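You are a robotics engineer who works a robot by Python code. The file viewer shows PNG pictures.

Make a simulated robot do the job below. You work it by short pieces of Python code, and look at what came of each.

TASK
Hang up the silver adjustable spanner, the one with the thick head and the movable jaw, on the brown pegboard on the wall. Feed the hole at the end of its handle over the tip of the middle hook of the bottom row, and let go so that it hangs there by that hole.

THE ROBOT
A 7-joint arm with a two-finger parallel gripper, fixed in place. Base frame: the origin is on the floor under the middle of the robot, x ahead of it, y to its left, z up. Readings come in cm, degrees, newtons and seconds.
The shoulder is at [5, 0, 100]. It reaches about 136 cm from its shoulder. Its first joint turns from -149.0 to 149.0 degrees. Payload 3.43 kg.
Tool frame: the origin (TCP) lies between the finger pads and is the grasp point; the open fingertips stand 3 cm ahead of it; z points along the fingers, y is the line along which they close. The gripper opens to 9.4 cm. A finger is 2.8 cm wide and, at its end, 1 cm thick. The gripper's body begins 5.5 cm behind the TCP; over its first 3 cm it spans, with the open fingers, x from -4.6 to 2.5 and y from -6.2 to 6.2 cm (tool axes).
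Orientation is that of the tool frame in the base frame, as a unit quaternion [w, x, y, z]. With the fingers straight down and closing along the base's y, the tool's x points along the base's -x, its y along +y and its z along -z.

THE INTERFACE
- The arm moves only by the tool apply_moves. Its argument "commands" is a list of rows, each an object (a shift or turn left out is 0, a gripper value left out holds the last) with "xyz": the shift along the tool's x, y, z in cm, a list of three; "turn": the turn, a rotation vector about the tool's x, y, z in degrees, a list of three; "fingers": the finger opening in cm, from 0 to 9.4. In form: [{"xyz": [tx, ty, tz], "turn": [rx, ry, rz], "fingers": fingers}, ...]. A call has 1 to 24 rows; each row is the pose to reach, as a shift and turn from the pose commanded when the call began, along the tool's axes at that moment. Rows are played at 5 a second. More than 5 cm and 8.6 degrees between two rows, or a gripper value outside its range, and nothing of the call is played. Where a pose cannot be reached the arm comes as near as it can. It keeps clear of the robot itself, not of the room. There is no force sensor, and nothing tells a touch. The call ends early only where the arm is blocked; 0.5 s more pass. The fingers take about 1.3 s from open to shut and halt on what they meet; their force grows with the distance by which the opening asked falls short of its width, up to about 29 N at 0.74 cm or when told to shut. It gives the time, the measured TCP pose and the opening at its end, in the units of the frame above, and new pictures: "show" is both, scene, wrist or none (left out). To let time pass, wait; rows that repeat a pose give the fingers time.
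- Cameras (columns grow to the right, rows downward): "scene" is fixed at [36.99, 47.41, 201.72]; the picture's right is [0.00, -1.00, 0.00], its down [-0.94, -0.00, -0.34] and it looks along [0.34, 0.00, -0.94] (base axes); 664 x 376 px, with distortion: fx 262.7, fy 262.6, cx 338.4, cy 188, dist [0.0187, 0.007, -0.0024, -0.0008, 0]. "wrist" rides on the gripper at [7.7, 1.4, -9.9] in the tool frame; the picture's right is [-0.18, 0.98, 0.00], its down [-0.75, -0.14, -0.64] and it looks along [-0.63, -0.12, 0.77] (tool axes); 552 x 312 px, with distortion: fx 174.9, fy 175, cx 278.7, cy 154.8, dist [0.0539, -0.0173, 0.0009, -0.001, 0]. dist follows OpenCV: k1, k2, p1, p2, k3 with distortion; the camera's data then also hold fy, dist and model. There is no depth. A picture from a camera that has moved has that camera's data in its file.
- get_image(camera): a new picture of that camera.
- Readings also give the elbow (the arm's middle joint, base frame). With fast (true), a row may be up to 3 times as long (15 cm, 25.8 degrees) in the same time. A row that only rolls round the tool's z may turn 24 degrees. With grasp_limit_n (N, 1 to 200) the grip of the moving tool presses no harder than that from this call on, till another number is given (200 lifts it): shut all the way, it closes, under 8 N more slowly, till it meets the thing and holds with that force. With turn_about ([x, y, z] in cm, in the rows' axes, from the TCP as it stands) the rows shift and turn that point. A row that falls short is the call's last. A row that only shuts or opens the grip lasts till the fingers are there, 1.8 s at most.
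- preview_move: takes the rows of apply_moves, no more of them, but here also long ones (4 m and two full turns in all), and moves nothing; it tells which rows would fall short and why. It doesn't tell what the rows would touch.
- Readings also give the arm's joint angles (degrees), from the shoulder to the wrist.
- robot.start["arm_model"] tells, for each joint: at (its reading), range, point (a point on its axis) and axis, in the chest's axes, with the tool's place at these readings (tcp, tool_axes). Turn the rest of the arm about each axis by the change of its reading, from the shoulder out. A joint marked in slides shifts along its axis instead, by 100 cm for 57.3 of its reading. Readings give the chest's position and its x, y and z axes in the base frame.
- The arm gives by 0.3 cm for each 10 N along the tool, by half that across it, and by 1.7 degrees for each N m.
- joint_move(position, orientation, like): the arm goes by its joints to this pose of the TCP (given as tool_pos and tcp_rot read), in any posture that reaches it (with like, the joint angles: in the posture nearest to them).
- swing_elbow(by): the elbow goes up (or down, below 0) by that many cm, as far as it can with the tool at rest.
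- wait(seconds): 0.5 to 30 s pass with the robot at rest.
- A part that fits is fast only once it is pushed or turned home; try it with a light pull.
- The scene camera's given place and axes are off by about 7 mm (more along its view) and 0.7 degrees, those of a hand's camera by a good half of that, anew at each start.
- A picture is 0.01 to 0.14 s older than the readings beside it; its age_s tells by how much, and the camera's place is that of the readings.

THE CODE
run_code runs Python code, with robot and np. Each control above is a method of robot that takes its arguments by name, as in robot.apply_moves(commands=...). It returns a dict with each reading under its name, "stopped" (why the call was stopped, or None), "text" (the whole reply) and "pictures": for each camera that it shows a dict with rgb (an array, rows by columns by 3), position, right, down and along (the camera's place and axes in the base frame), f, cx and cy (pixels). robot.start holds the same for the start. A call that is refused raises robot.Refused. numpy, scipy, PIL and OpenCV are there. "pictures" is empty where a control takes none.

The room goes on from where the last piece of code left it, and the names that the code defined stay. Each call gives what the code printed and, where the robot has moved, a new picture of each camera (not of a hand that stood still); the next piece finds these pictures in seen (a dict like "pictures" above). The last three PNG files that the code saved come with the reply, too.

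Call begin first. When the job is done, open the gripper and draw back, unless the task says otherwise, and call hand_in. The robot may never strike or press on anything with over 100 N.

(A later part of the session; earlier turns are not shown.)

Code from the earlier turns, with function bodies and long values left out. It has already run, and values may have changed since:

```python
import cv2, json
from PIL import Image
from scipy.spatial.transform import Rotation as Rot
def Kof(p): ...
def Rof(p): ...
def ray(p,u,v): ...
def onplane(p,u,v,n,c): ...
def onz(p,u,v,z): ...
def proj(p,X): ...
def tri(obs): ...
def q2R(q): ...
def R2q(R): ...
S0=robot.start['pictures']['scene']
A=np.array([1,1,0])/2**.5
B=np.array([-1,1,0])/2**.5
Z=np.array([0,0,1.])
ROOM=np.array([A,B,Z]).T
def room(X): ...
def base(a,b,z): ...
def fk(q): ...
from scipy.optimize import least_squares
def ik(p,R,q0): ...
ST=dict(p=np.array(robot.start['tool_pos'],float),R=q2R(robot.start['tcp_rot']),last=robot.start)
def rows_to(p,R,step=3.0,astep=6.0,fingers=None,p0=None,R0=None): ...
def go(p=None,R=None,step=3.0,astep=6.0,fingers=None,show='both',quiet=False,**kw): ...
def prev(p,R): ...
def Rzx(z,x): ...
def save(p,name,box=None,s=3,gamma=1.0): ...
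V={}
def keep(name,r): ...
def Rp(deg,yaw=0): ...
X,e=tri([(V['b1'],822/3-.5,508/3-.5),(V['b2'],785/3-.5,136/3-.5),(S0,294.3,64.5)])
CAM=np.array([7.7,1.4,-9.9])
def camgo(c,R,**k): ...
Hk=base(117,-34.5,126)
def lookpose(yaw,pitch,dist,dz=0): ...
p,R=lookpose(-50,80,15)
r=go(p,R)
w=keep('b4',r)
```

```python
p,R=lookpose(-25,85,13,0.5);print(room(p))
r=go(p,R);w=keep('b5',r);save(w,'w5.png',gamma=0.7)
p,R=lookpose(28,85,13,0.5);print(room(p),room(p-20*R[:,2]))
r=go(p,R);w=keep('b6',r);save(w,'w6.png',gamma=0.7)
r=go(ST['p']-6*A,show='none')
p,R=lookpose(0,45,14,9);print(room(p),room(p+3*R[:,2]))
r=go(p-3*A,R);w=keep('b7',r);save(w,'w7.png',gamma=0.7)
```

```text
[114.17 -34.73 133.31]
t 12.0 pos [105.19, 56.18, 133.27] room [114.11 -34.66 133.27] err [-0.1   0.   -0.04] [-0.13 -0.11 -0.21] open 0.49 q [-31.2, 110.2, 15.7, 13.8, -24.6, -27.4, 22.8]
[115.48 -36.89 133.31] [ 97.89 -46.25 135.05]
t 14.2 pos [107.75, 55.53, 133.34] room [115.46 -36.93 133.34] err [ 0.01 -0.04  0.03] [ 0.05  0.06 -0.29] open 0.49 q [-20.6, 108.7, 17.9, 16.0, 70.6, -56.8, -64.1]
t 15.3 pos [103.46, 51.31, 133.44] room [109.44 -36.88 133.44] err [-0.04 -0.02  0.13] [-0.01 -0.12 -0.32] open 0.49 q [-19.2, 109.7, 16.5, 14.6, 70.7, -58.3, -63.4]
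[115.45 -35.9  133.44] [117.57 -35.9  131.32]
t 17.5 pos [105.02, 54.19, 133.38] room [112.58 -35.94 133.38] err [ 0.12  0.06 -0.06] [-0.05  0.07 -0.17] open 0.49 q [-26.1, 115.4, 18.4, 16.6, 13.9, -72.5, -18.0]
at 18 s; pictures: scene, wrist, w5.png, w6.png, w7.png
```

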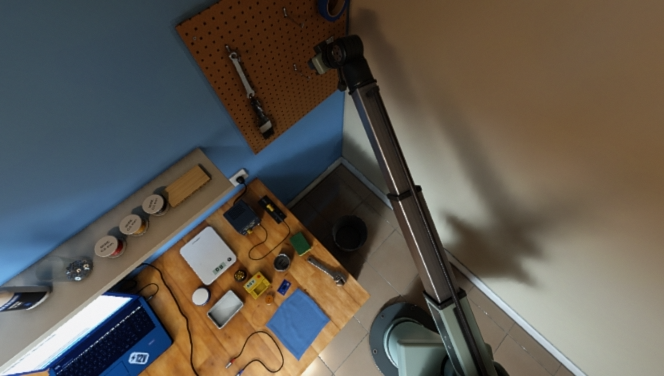

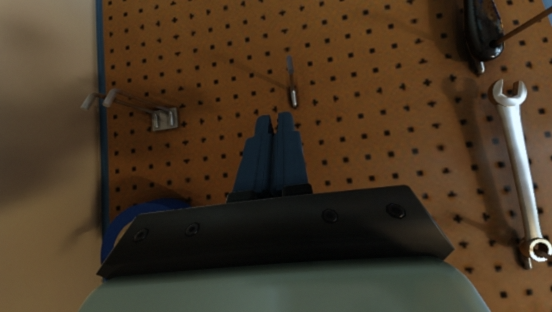

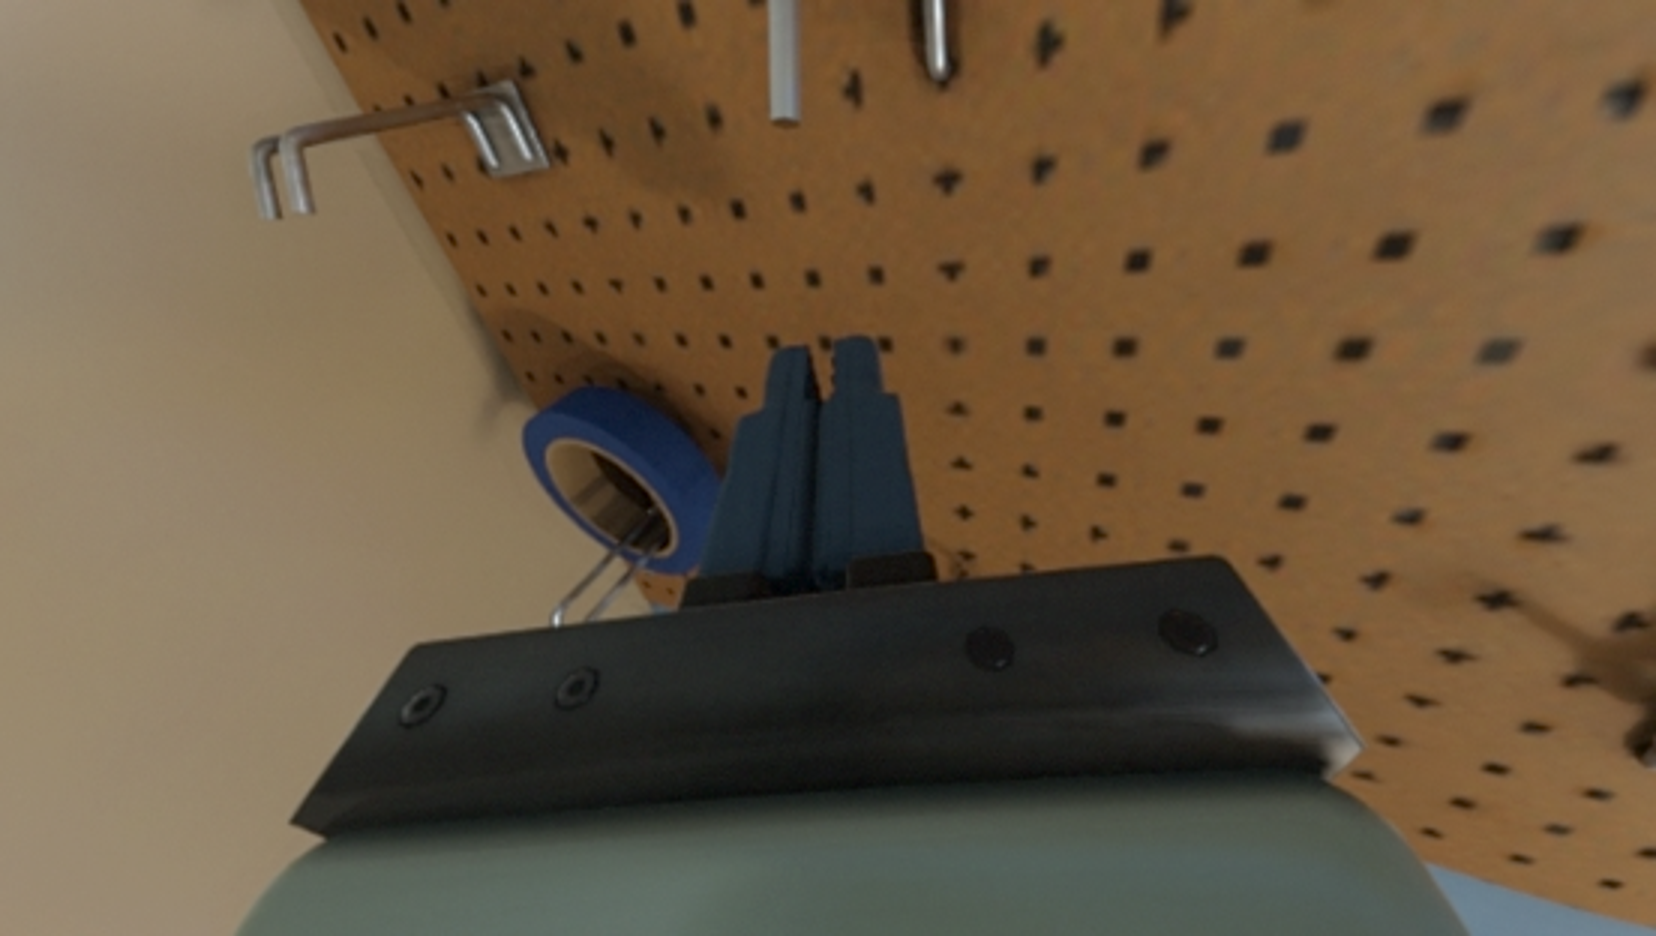

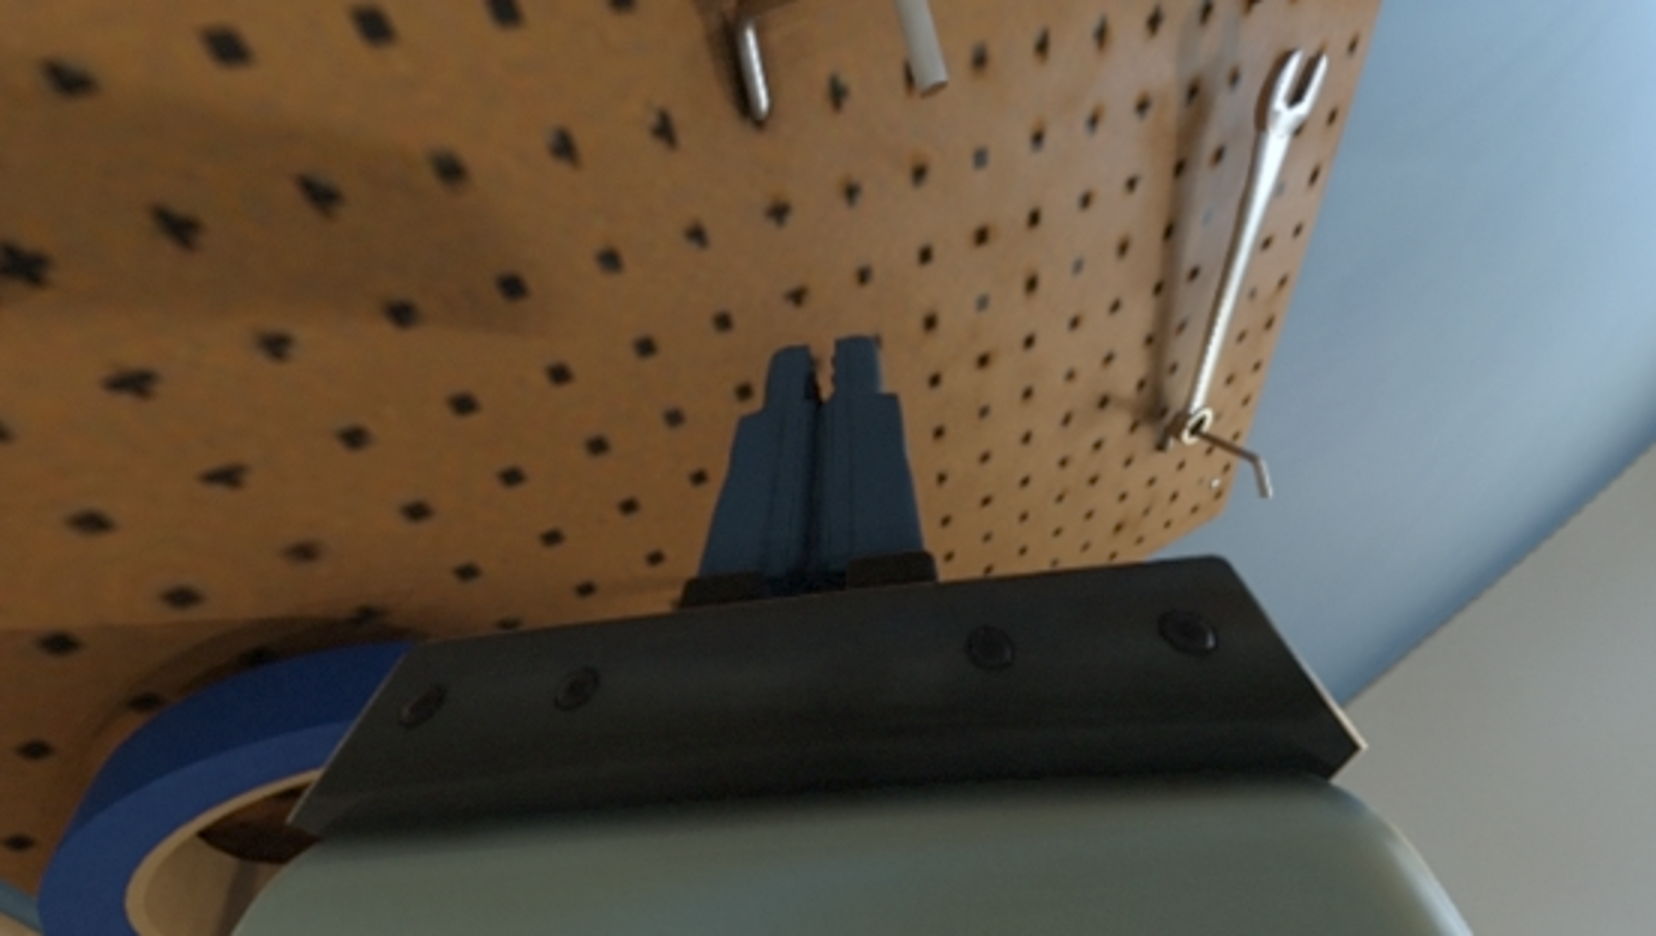

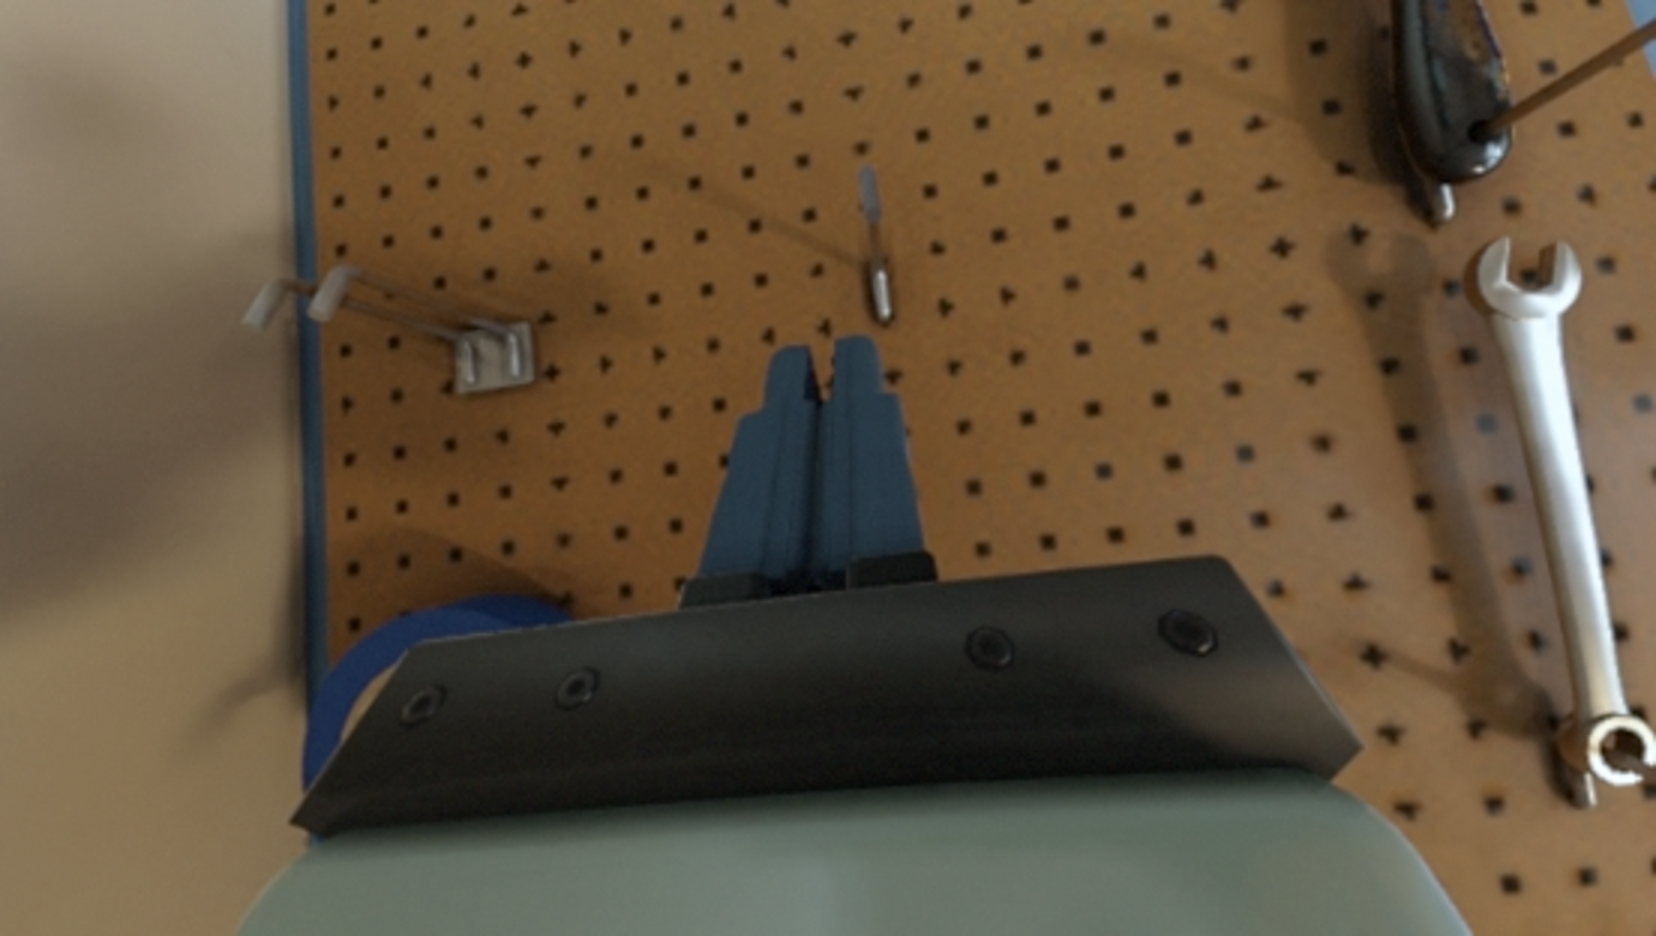

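```python
for k,w in V.items():
    print(k,(w['position']-w['tp'])@w['tR'],np.degrees(Rot.from_matrix(w['tR'].T@Rof(w)).as_rotvec()),w['age_s'])
from scipy import ndimage as ndi
def holes(w):
    im=w['rgb'].astype(float);g=im[...,0]
    bg=cv2.medianBlur(w['rgb'],31).astype(float)
    brown=(bg[...,0]>1.35*bg[...,1])&(bg[...,0]>2.0*bg[...,2])&(bg[...,0]>35)
    cl=cv2.morphologyEx(cv2.GaussianBlur(g,(0,0),0.6),cv2.MORPH_CLOSE,np.ones((25,25)))
    d=1-cv2.GaussianBlur(g,(0,0),0.6)/np.maximum(bg[...,0],1)
    lab,n=ndi.label((d>0.28));out=[]
    for i,s in enumerate(ndi.find_objects(lab)):
        m=lab==i+1;a=m.sum()
        if a<3 or a>330:continue
        if s[0].start<2 or s[1].start<2 or s[0].stop>310 or s[1].stop>550:continue
        ring=ndi.binary_dilation(m,iterations=4)&~ndi.binary_dilation(m,iterations=2)
        rr=im[ring]
        if np.mean((rr[:,0]>1.3*rr[:,1])&(rr[:,0]>1.8*rr[:,2]))<0.95:continue
        m2=ndi.binary_dilation(m);wt=np.clip(d-0.1,0,1)*m2
        y,x=ndi.center_of_mass(wt);out.append((x,y))
    return np.array(out)
for k,w in V.items():
    w['h']=holes(w);print(k,len(w['h']))
import matplotlib
```

```text
b1 [ 7.6   1.22 -9.98] [-29.07 -34.74  96.  ] 0.027
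b2 [  7.76   1.58 -10.05] [-29.16 -34.89  96.1 ] 0.015
b3 [  7.77   1.52 -10.08] [-29.   -34.8   95.99] 0.028
b4 [ 7.71  1.44 -9.96] [-29.05 -34.83  96.12] 0.024
b5 [ 7.84  1.33 -9.97] [-28.93 -34.85  96.05] 0.045
b6 [ 7.81  1.43 -9.95] [-29.   -34.8   96.07] 0.035
b7 [  7.65   1.36 -10.13] [-29.14 -35.05  96.05] 0.044
b1 224
b2 176
b3 170
b4 73
b5 98
b6 80
b7 174
Traceback (most recent call last):
  File "code9", line 24, in <module>
    import matplotlib
ModuleNotFoundError: No module named 'matplotlib'
at 18 s; pictures: none, as the robot has not moved
```

```python
Rc0=Rot.from_rotvec(np.radians([-29.05,-34.85,96.04])).as_matrix();tc0=np.array([7.72,1.41,-9.97])
def toolpose(w):
    R2=Rof(w)@Rc0.T;R2=Rot.from_matrix(R2).as_matrix()
    R=Rot.from_matrix([R2,w['tR']]).mean().as_matrix()
    return (w['tp']+w['position']-R@tc0)/2,R
def undist(w,uv): 
    n=cv2.undistortPointsIter(np.array(uv,float).reshape(-1,1,2),Kof(w),np.array(w['dist']),None,None,(3,100,1e-9))[:,0]
    return np.c_[n,np.ones(len(n))]
img=np.full((1400,1300,3),255,np.uint8)
cols=[(255,0,0),(0,160,0),(0,0,255),(0,0,0),(255,0,255),(0,200,200),(200,150,0)]
for (k,w),c in zip(V.items(),cols):
    P=np.array([room(onplane(w,u,v,A,124)) for u,v in w['h']])
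    for a,b,z in P: cv2.circle(img,(int((-b)*20),int((160-z)*20)),3,c,-1)
Image.fromarray(img).save('grid.png')
```

```text
at 18 s; pictures: grid.png
```

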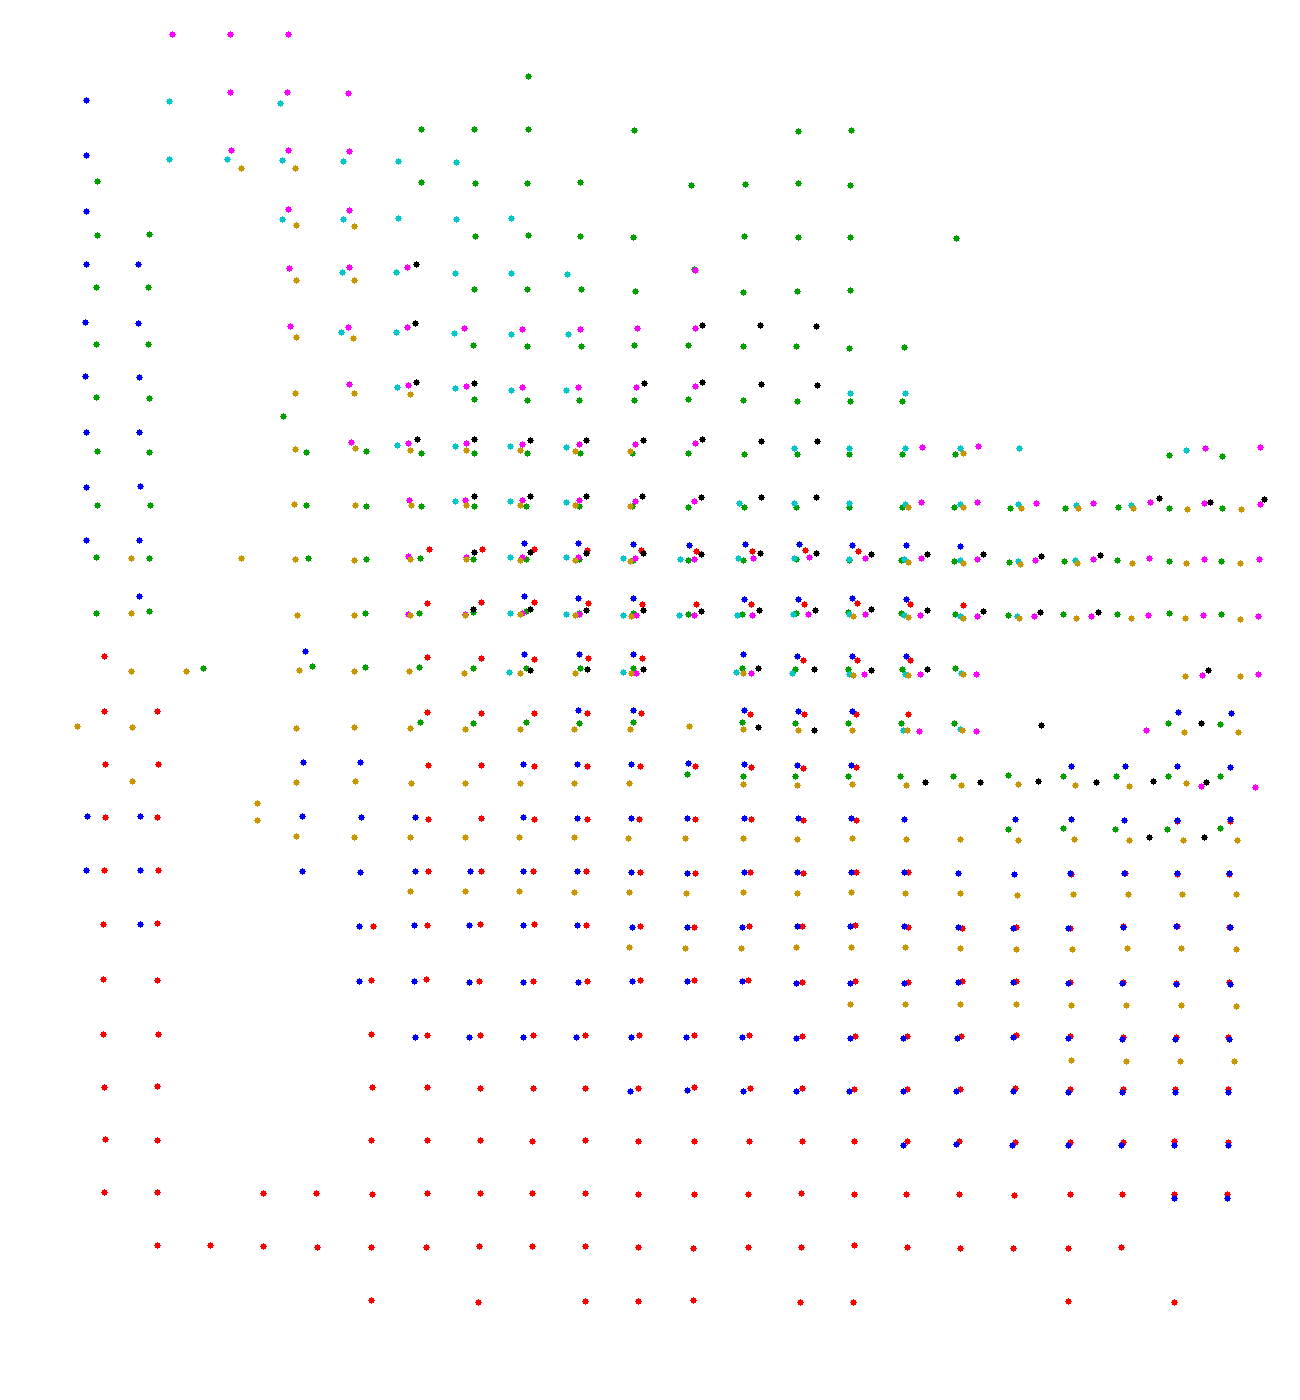

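```python
def campose(w,he,dv=None):
    p,R=w['P'],w['Q']
    if dv is not None: p=p+dv[:3];R=Rot.from_rotvec(np.radians(dv[3:])).as_matrix()@R
    return p+R@(tc0+he[:3]),R@Rc0@Rot.from_rotvec(np.radians(he[3:])).as_matrix()
def pj(w,c,Rc,X):
    x=(X-c)@Rc;x=x[:,:2]/x[:,2:];r2=(x**2).sum(1);k1,k2,p1,p2,_=w['dist']
    f=1+k1*r2+k2*r2**2
    u=x[:,0]*f+2*p1*x[:,0]*x[:,1]+p2*(r2+2*x[:,0]**2);v=x[:,1]*f+p1*(r2+2*x[:,1]**2)+2*p2*x[:,0]*x[:,1]
    return np.c_[w['f']*u+w['cx'],w['fy']*v+w['cy']]
def boardf(bp):
    return base(*bp[:3]),Rot.from_rotvec(np.radians(bp[3:6])).as_matrix()@ROOM
def assign(w,c,Rc,bp,tol):
    o,Rb=boardf(bp);d=undist(w,w['h'])@Rc.T;t=((o-c)@Rb[:,0])/(d@Rb[:,0]);L=((c+d*t[:,None])-o)@Rb
    g=L[:,1:]/bp[6];ij=np.round(g);ok=(np.abs(g-ij).max(1)<tol)&(t>0);return ij[ok],w['h'][ok]
def gridX(bp,ij):
    o,Rb=boardf(bp);return o+bp[6]*(ij[:,:1]*Rb[:,1]+ij[:,1:]*Rb[:,2])
def calib(keys,he,bp,tols=(0.35,0.3,0.15,0.1),fixpitch=None):
    for k in keys:
        w=V[k];w['P'],w['Q']=toolpose(w);w.setdefault('dv',np.zeros(6))
    for tol in tols:
        asg={k:assign(V[k],*campose(V[k],he,V[k]['dv']),bp,tol) for k in keys}
        def f(x):
            he_,bp_=x[:6],x[6:13];out=[he_[:3]/0.3,he_[3:]/0.35,[(bp_[6]-2.54)/(0.001 if fixpitch else 0.1)],bp_[3:5]/0.3]
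            for i,k in enumerate(keys):
                dv=x[13+6*i:19+6*i];ij,uv=asg[k]
                e=(pj(V[k],*campose(V[k],he_,dv),gridX(bp_,ij))-uv).ravel()/0.7
                out+=[e/(1+e*e/4)**.25,dv[:3]/0.055,dv[3:]/0.06]
            return np.concatenate(out)
        s=least_squares(f,np.r_[he,bp,np.concatenate([V[k]['dv'] for k in keys])]);he,bp=s.x[:6],s.x[6:13]
        for i,k in enumerate(keys):V[k]['dv']=s.x[13+6*i:19+6*i]
    sd=np.sqrt(np.diag(np.linalg.inv(s.jac.T@s.jac)))
    print('he',he,'+-',sd[:6]);print('bp',np.round(bp,3).tolist(),'+-',sd[6:13])
    for k in keys:
        ij,uv=asg[k];e=pj(V[k],*campose(V[k],he,V[k]['dv']),gridX(bp,ij))-uv;print(k,len(ij),'rms %.2f'%np.sqrt((e**2).mean()),V[k]['dv'])
    return he,bp
for w in V.values(): w['P'],w['Q']=toolpose(w)
he=np.zeros(6);bp=np.array([122.2,-34.3,126.6,0,0,0,2.54])
for k,w in V.items():
    P=np.array([room(onplane(w,u,v,A,122.2)) for u,v in w['h']])
    print(k,np.angle(np.exp(2j*np.pi*(P[:,1:]-bp[1:3])/2.54).mean(0))/2/np.pi*2.54,np.abs(np.exp(2j*np.pi*(P[:,1:]-bp[1:3])/2.54).mean(0)))
he,bp=calib(list(V),he,bp)
```

```text
b1 [-0.14  0.26] [0.97 0.98]
b2 [ 0.09 -0.01] [0.95 0.95]
b3 [0.04 0.12] [0.91 0.9 ]
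b4 [ 0.59 -0.07] [0.95 0.99]
b5 [ 0.18 -0.07] [0.82 0.82]
b6 [-0.34 -0.16] [0.99 0.96]
b7 [-0.05  0.42] [0.93 0.94]
he [-0.4   0.15  0.63  0.14 -0.06 -0.26] +- [0.08 0.06 0.06 0.07 0.08 0.07]
bp [122.702, -34.241, 126.733, 0.091, -0.101, 0.073, 2.543] +- [0.06 0.06 0.08 0.07 0.07 0.08 0.01]
b1 224 rms 0.22 [ 0.01  0.06  0.01  0.02 -0.01  0.03]
b2 174 rms 0.28 [-0.04 -0.03 -0.02  0.05  0.03  0.01]
b3 170 rms 0.32 [ 0.01 -0.01 -0.02 -0.02 -0.02 -0.02]
b4 72 rms 0.56 [-0.04 -0.04 -0.   -0.02 -0.05  0.03]
b5 98 rms 0.53 [ 0.07  0.05  0.03 -0.02  0.08 -0.06]
b6 80 rms 0.48 [-0.03  0.   -0.02  0.01 -0.03  0.05]
b7 172 rms 0.41 [ 0.   -0.03  0.01 -0.03  0.   -0.03]
at 18 s; pictures: none, as the robot has not moved
```

```python
def cal(w):
    if 'P' not in w: w['P'],w['Q']=toolpose(w)
    c,Rc=campose(w,he,w.get('dv'));d=dict(w);d.update(position=c,right=Rc[:,0],down=Rc[:,1],along=Rc[:,2]);return d
def crop(w,cx,cy,hw,hh,s,gamma=0.6,marks=None,grid=10,lines=None):
    x0,y0=int(round(cx-hw)),int(round(cy-hh))
    M=np.array([[s,0,-x0*s+(s-1)/2],[0,s,-y0*s+(s-1)/2]],float)
    im=(255*(w['rgb']/255.)**gamma).astype(np.uint8)
    o=cv2.warpAffine(im,M,(2*hw*s,2*hh*s),flags=cv2.INTER_CUBIC)
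    T=lambda u,v:(int(round((u-x0)*s+(s-1)/2)),int(round((v-y0)*s+(s-1)/2)))
    if grid:
        for u in range((x0//grid+1)*grid,x0+2*hw,grid):
            x=T(u,0)[0];cv2.line(o,(x,0),(x,8),(255,255,0),1);cv2.putText(o,str(u),(x-12,20),0,0.4,(255,255,0),1)
        for v in range((y0//grid+1)*grid,y0+2*hh,grid):
            y=T(0,v)[1];cv2.line(o,(0,y),(8,y),(255,255,0),1);cv2.putText(o,str(v),(10,y+4),0,0.4,(255,255,0),1)
    if marks is not None:
        for u,v in marks: cv2.circle(o,T(u,v),2,(255,0,0),-1)
    if lines is not None:
        for L in lines: cv2.polylines(o,[np.array([T(u,v) for u,v in L])],False,(0,255,0),1,cv2.LINE_AA)
    return o
def c3(x,y): return ((x+.5)/3-.5,(y+.5)/3-.5)
obs=dict(b1=c3(801,521),b2=c3(769,148),b3=c3(858,518),b4=c3(770,211),b5=c3(786,121),b6=c3(934,86))
TIP,e=tri([(cal(V[k]),*uv) for k,uv in obs.items()]);print(room(TIP),e)
obs=dict(b4=c3(778,107),b7=c3(867,176),b2=c3(764,95),b3=c3(853,465))
KNEE,e=tri([(cal(V[k]),*uv) for k,uv in obs.items()]);print(room(KNEE),e)
print('root',room(onplane(cal(V['b4']),*c3(1000,63),B,room(TIP)[1])),'knee',room(onplane(cal(V['b4']),*c3(778,105),B,room(TIP)[1])))
ims=[]
for k in ['b1','b2','b3','b4','b5','b6','b7']:
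    w=cal(V[k]);m=proj(w,[TIP,KNEE]);c=m.mean(0);ims.append(crop(w,c[0],c[1],22,32,9,marks=m))
ims.append(ims[0]*0)
Image.fromarray(np.vstack([np.hstack(ims[:4]),np.hstack(ims[4:])])).save('h.png')
Image.fromarray(crop(V['b4'],295,45,55,40,12)).save('h4.png')
```

```text
[114.4  -34.25 126.92] [0.07, 0.04, 0.03, 0.02, 0.02, 0.04]
[115.33 -34.23 125.09] [0.18, 0.16, 0.11, 0.14]
root [122.26 -34.25 124.91] knee [115.15 -34.25 125.12]
at 18 s; pictures: h.png, h4.png
```

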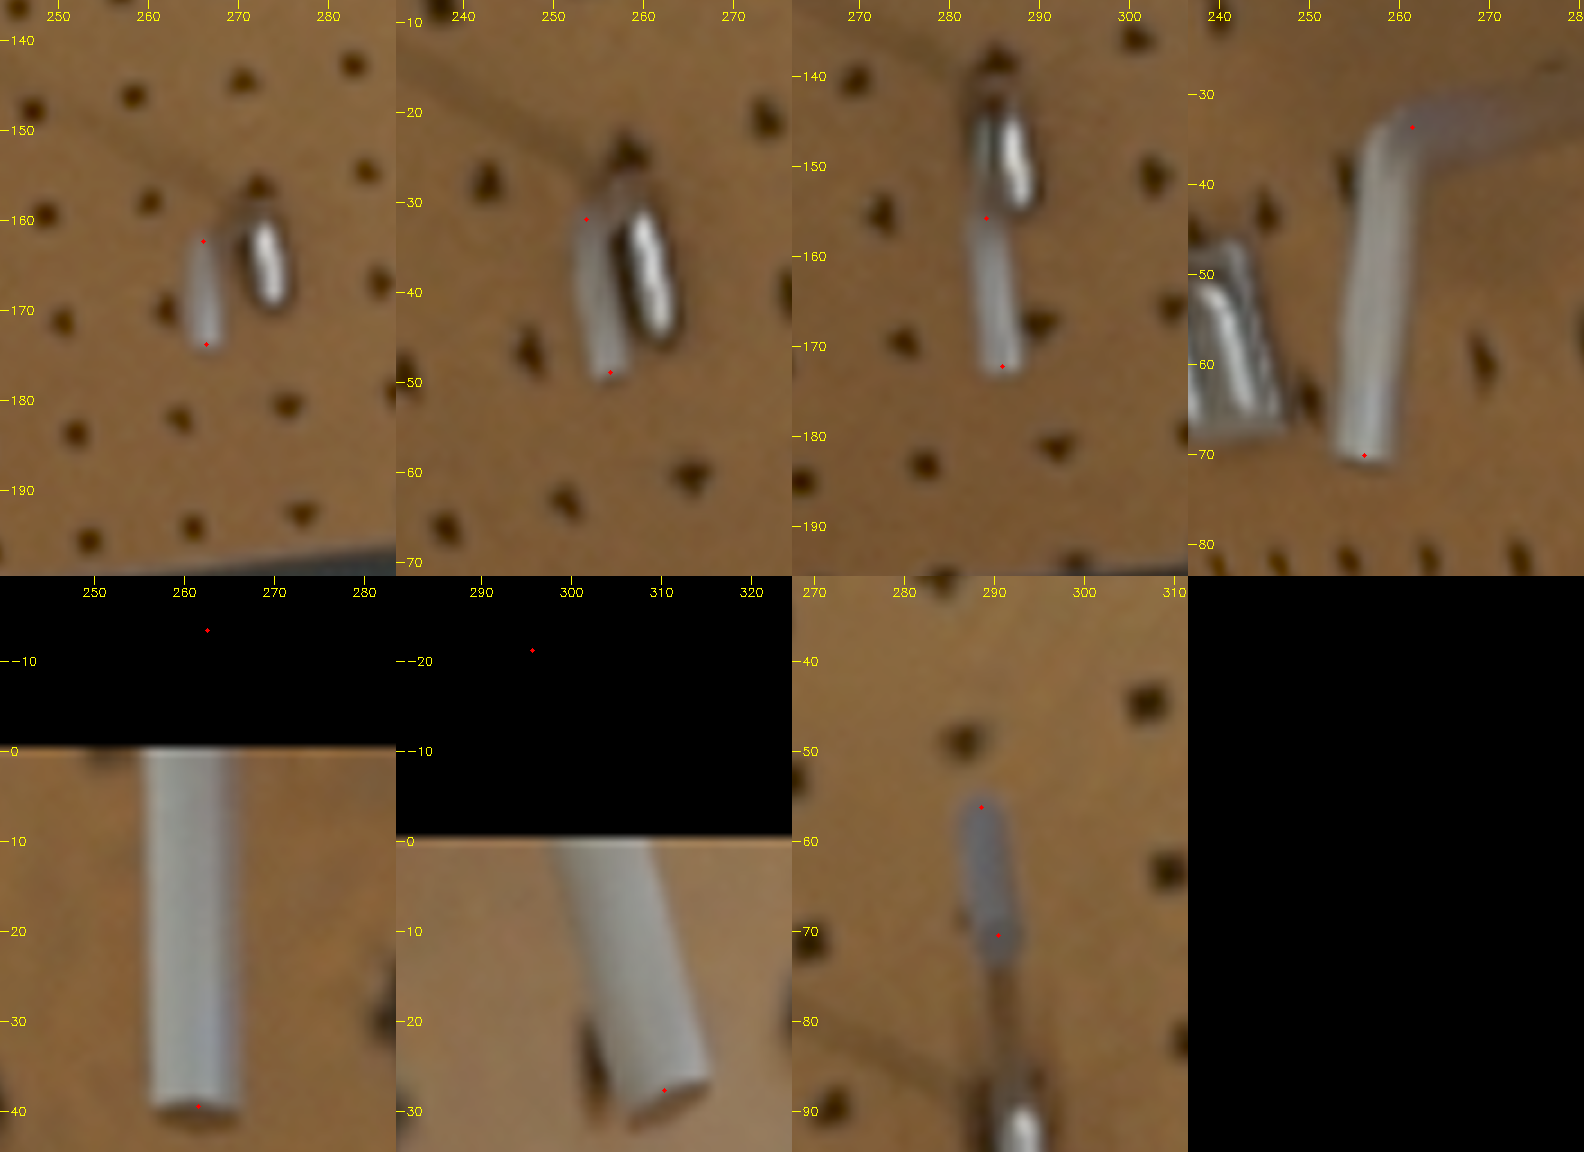

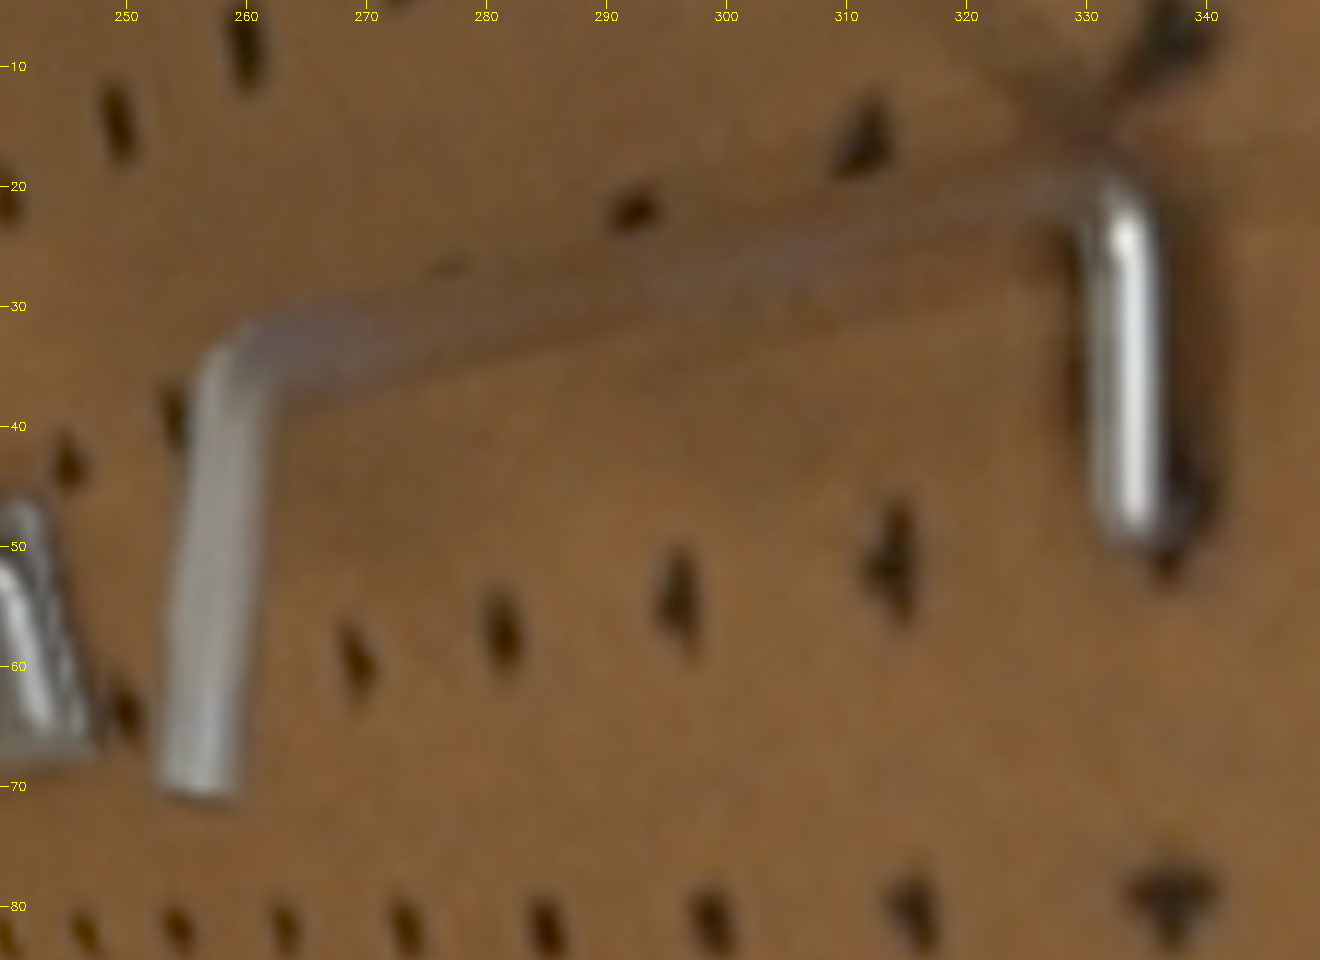

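```python
w=cal(V['b5']);print('dia',10.0*((TIP-w['position'])@w['along'])/175/1.06)
r=go(base(95,-30,125),Rp(35),show='none')
r=go(base(72,0,104),Rp(0,5),fingers=9.4,step=4);w=keep('s1',r);save(w,'w.png',gamma=0.8)
```

```text
dia 0.4515761386567414
t 19.4 pos [88.62, 45.83, 124.81] room [ 95.07 -30.26 124.81] err [ 0.23 -0.13 -0.19] [ 0.11  0.02 -0.04] open 0.49 q [-26.6, 116.0, 13.4, 11.7, 10.5, -82.6, -16.7]
t 22.0 pos [51.28, 51.22, 103.73] room [ 72.48  -0.04 103.73] err [ 0.37  0.31 -0.27] [ 0.2  -0.16  0.1 ] open 9.38 q [-47.9, 109.0, 7.3, 5.8, -0.2, -108.7, -2.0]
at 22 s; pictures: scene, wrist, w.png
```

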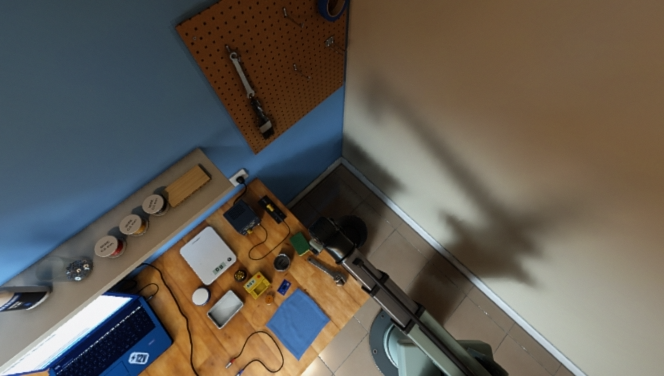

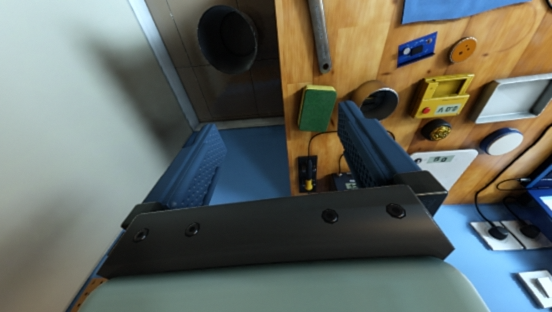

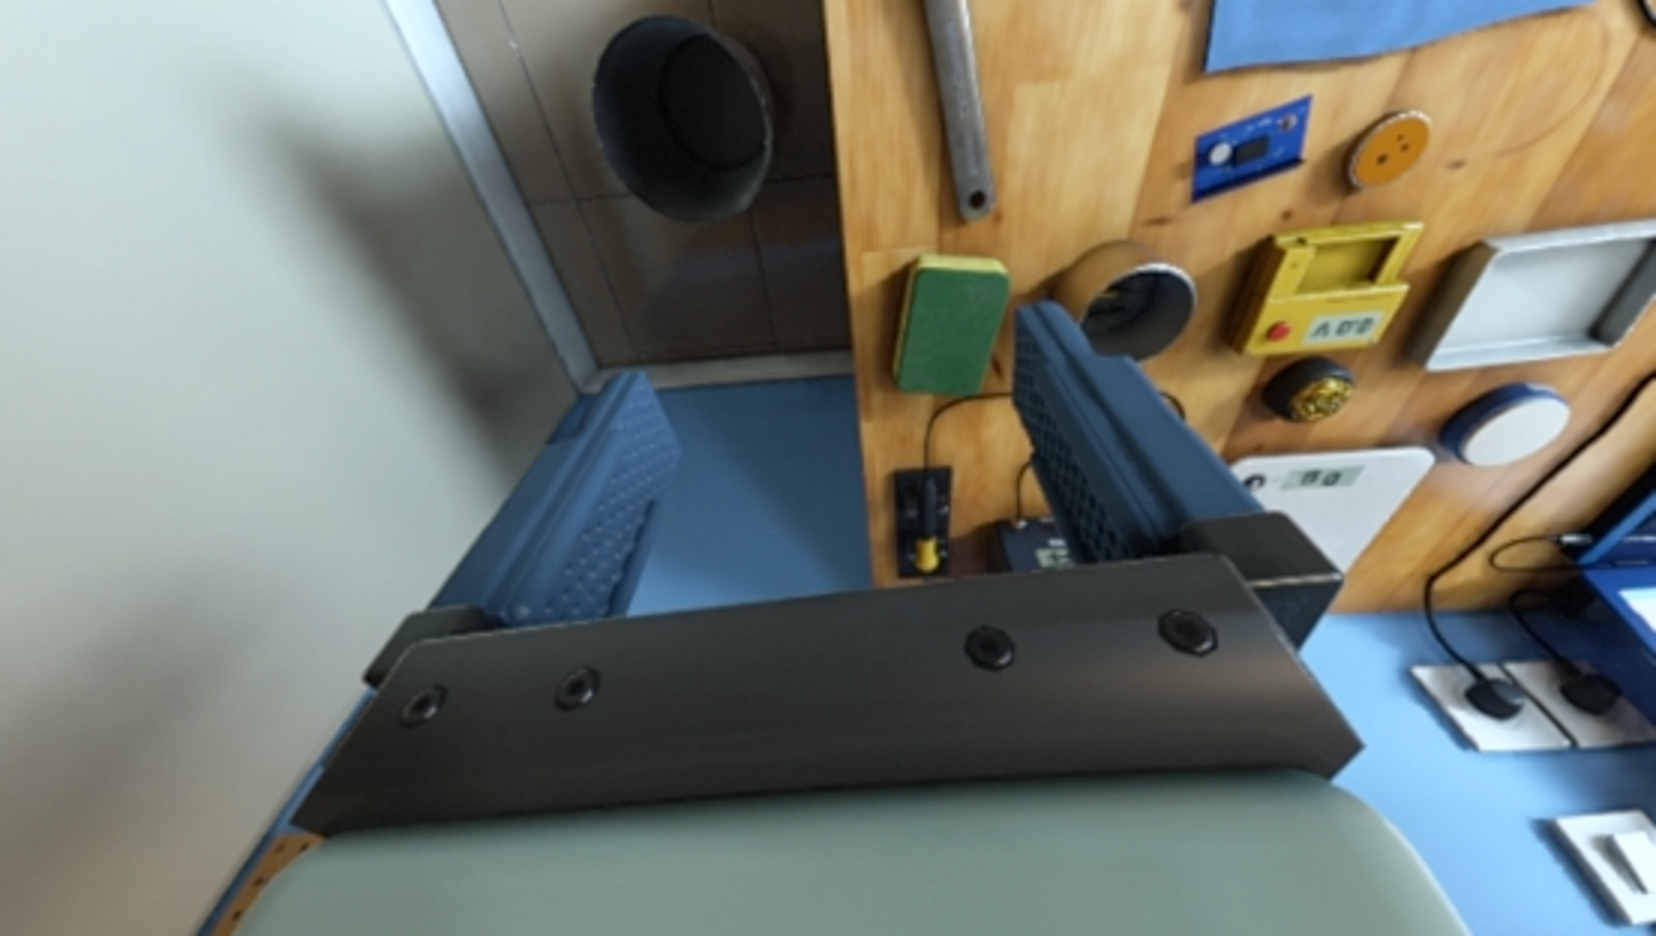

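```python
def snap(name,wait=0.6):
    r=robot.apply_moves(commands=[dict(xyz=[0,0,0])]*max(1,int(wait*5)),show='both');ST['last']=r
    w=keep(name,r);w['P'],w['Q']=toolpose(w)
    print(name,'room',room(w['P']),'err',w['P']-ST['p'],np.degrees(Rot.from_matrix(ST['R'].T@w['Q']).as_rotvec()),'open',r['opening'])
    return w
w=snap('s1')
X,e=tri([(cal(w),*c3(977,199)),(S0,309.8,259.2)]);print(X,room(X),e)
r=go(base(62,5,92),Rp(0,10),show='none');w=snap('s2');save(w,'w.png',gamma=0.8)
```

```text
s1 room [ 72.5   -0.09 103.73] err [ 0.42  0.29 -0.27] [ 0.05 -0.27  0.08] open 9.38
[47.19 61.2  69.99] [76.64  9.9  69.99] [0.41, 0.41]
t 24.3 pos [40.49, 47.47, 92.0] room [62.2   4.94 92.  ] err [0.18 0.09 0.  ] [ 0.15 -0.05 -0.03] open 9.38 q [-53.3, 101.4, 3.7, 2.3, -0.2, -101.3, -1.7]
s2 room [62.25  4.96 92.06] err [0.21 0.15 0.06] [ 0.06 -0.   -0.  ] open 9.38
at 25 s; pictures: scene, wrist, w.png
```

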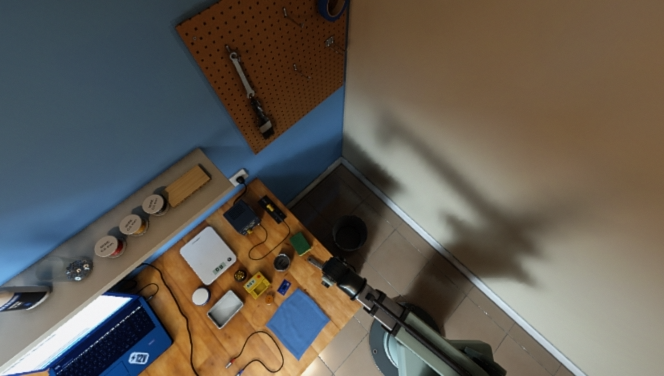

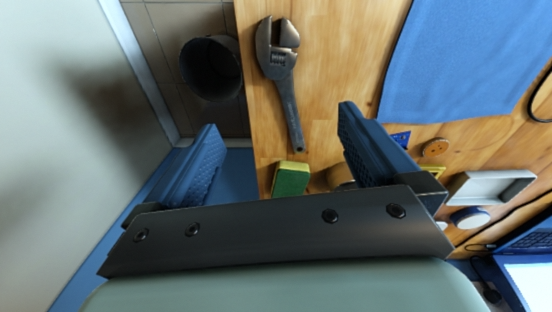

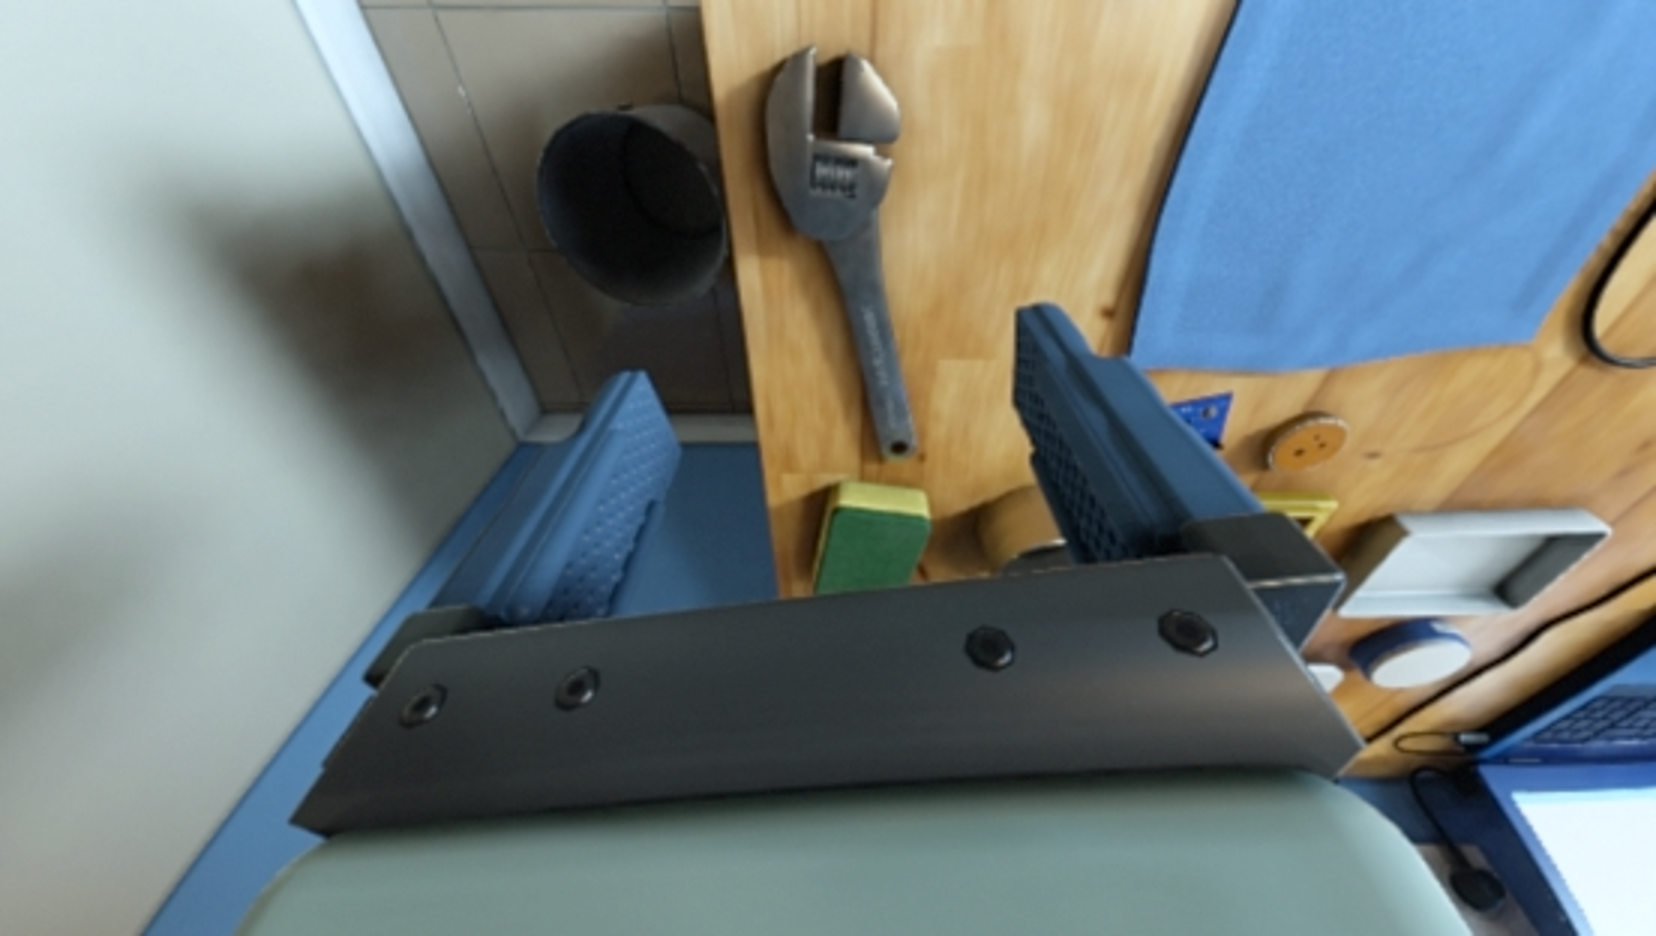

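```python
s1,s2=cal(V['s1']),cal(V['s2'])
for nm,a,b in [('hole',(977,199),(899,447)),('knot',(1457,163),(1372,455)),('cloth',(1205,72),(1131,367))]:
    X,e=tri([(s1,*c3(*a)),(s2,*c3(*b))]);print(nm,X,room(X),e)
r=go(base(72,8,85),Rp(0,10),show='none');w=snap('s3');save(w,'w.png',gamma=0.8)
```

```text
hole [46.63 59.18 75.61] [74.82  8.88 75.61] [0.03, 0.03]
knot [26.71 80.88 74.98] [76.08 38.31 74.98] [0.05, 0.05]
cloth [34.16 64.5  74.88] [69.76 21.45 74.88] [0.05, 0.05]
t 26.3 pos [45.3, 56.52, 85.03] room [72.    7.93 85.03] err [ 0.05 -0.05  0.03] [ 0.05  0.15 -0.03] open 9.38 q [-54.6, 94.1, 6.4, 4.9, -0.1, -94.1, -0.4]
s3 room [71.99  7.98 85.07] err [ 0.   -0.02  0.07] [ 0.07 -0.06 -0.  ] open 9.38
at 27 s; pictures: scene, wrist, w.png
```

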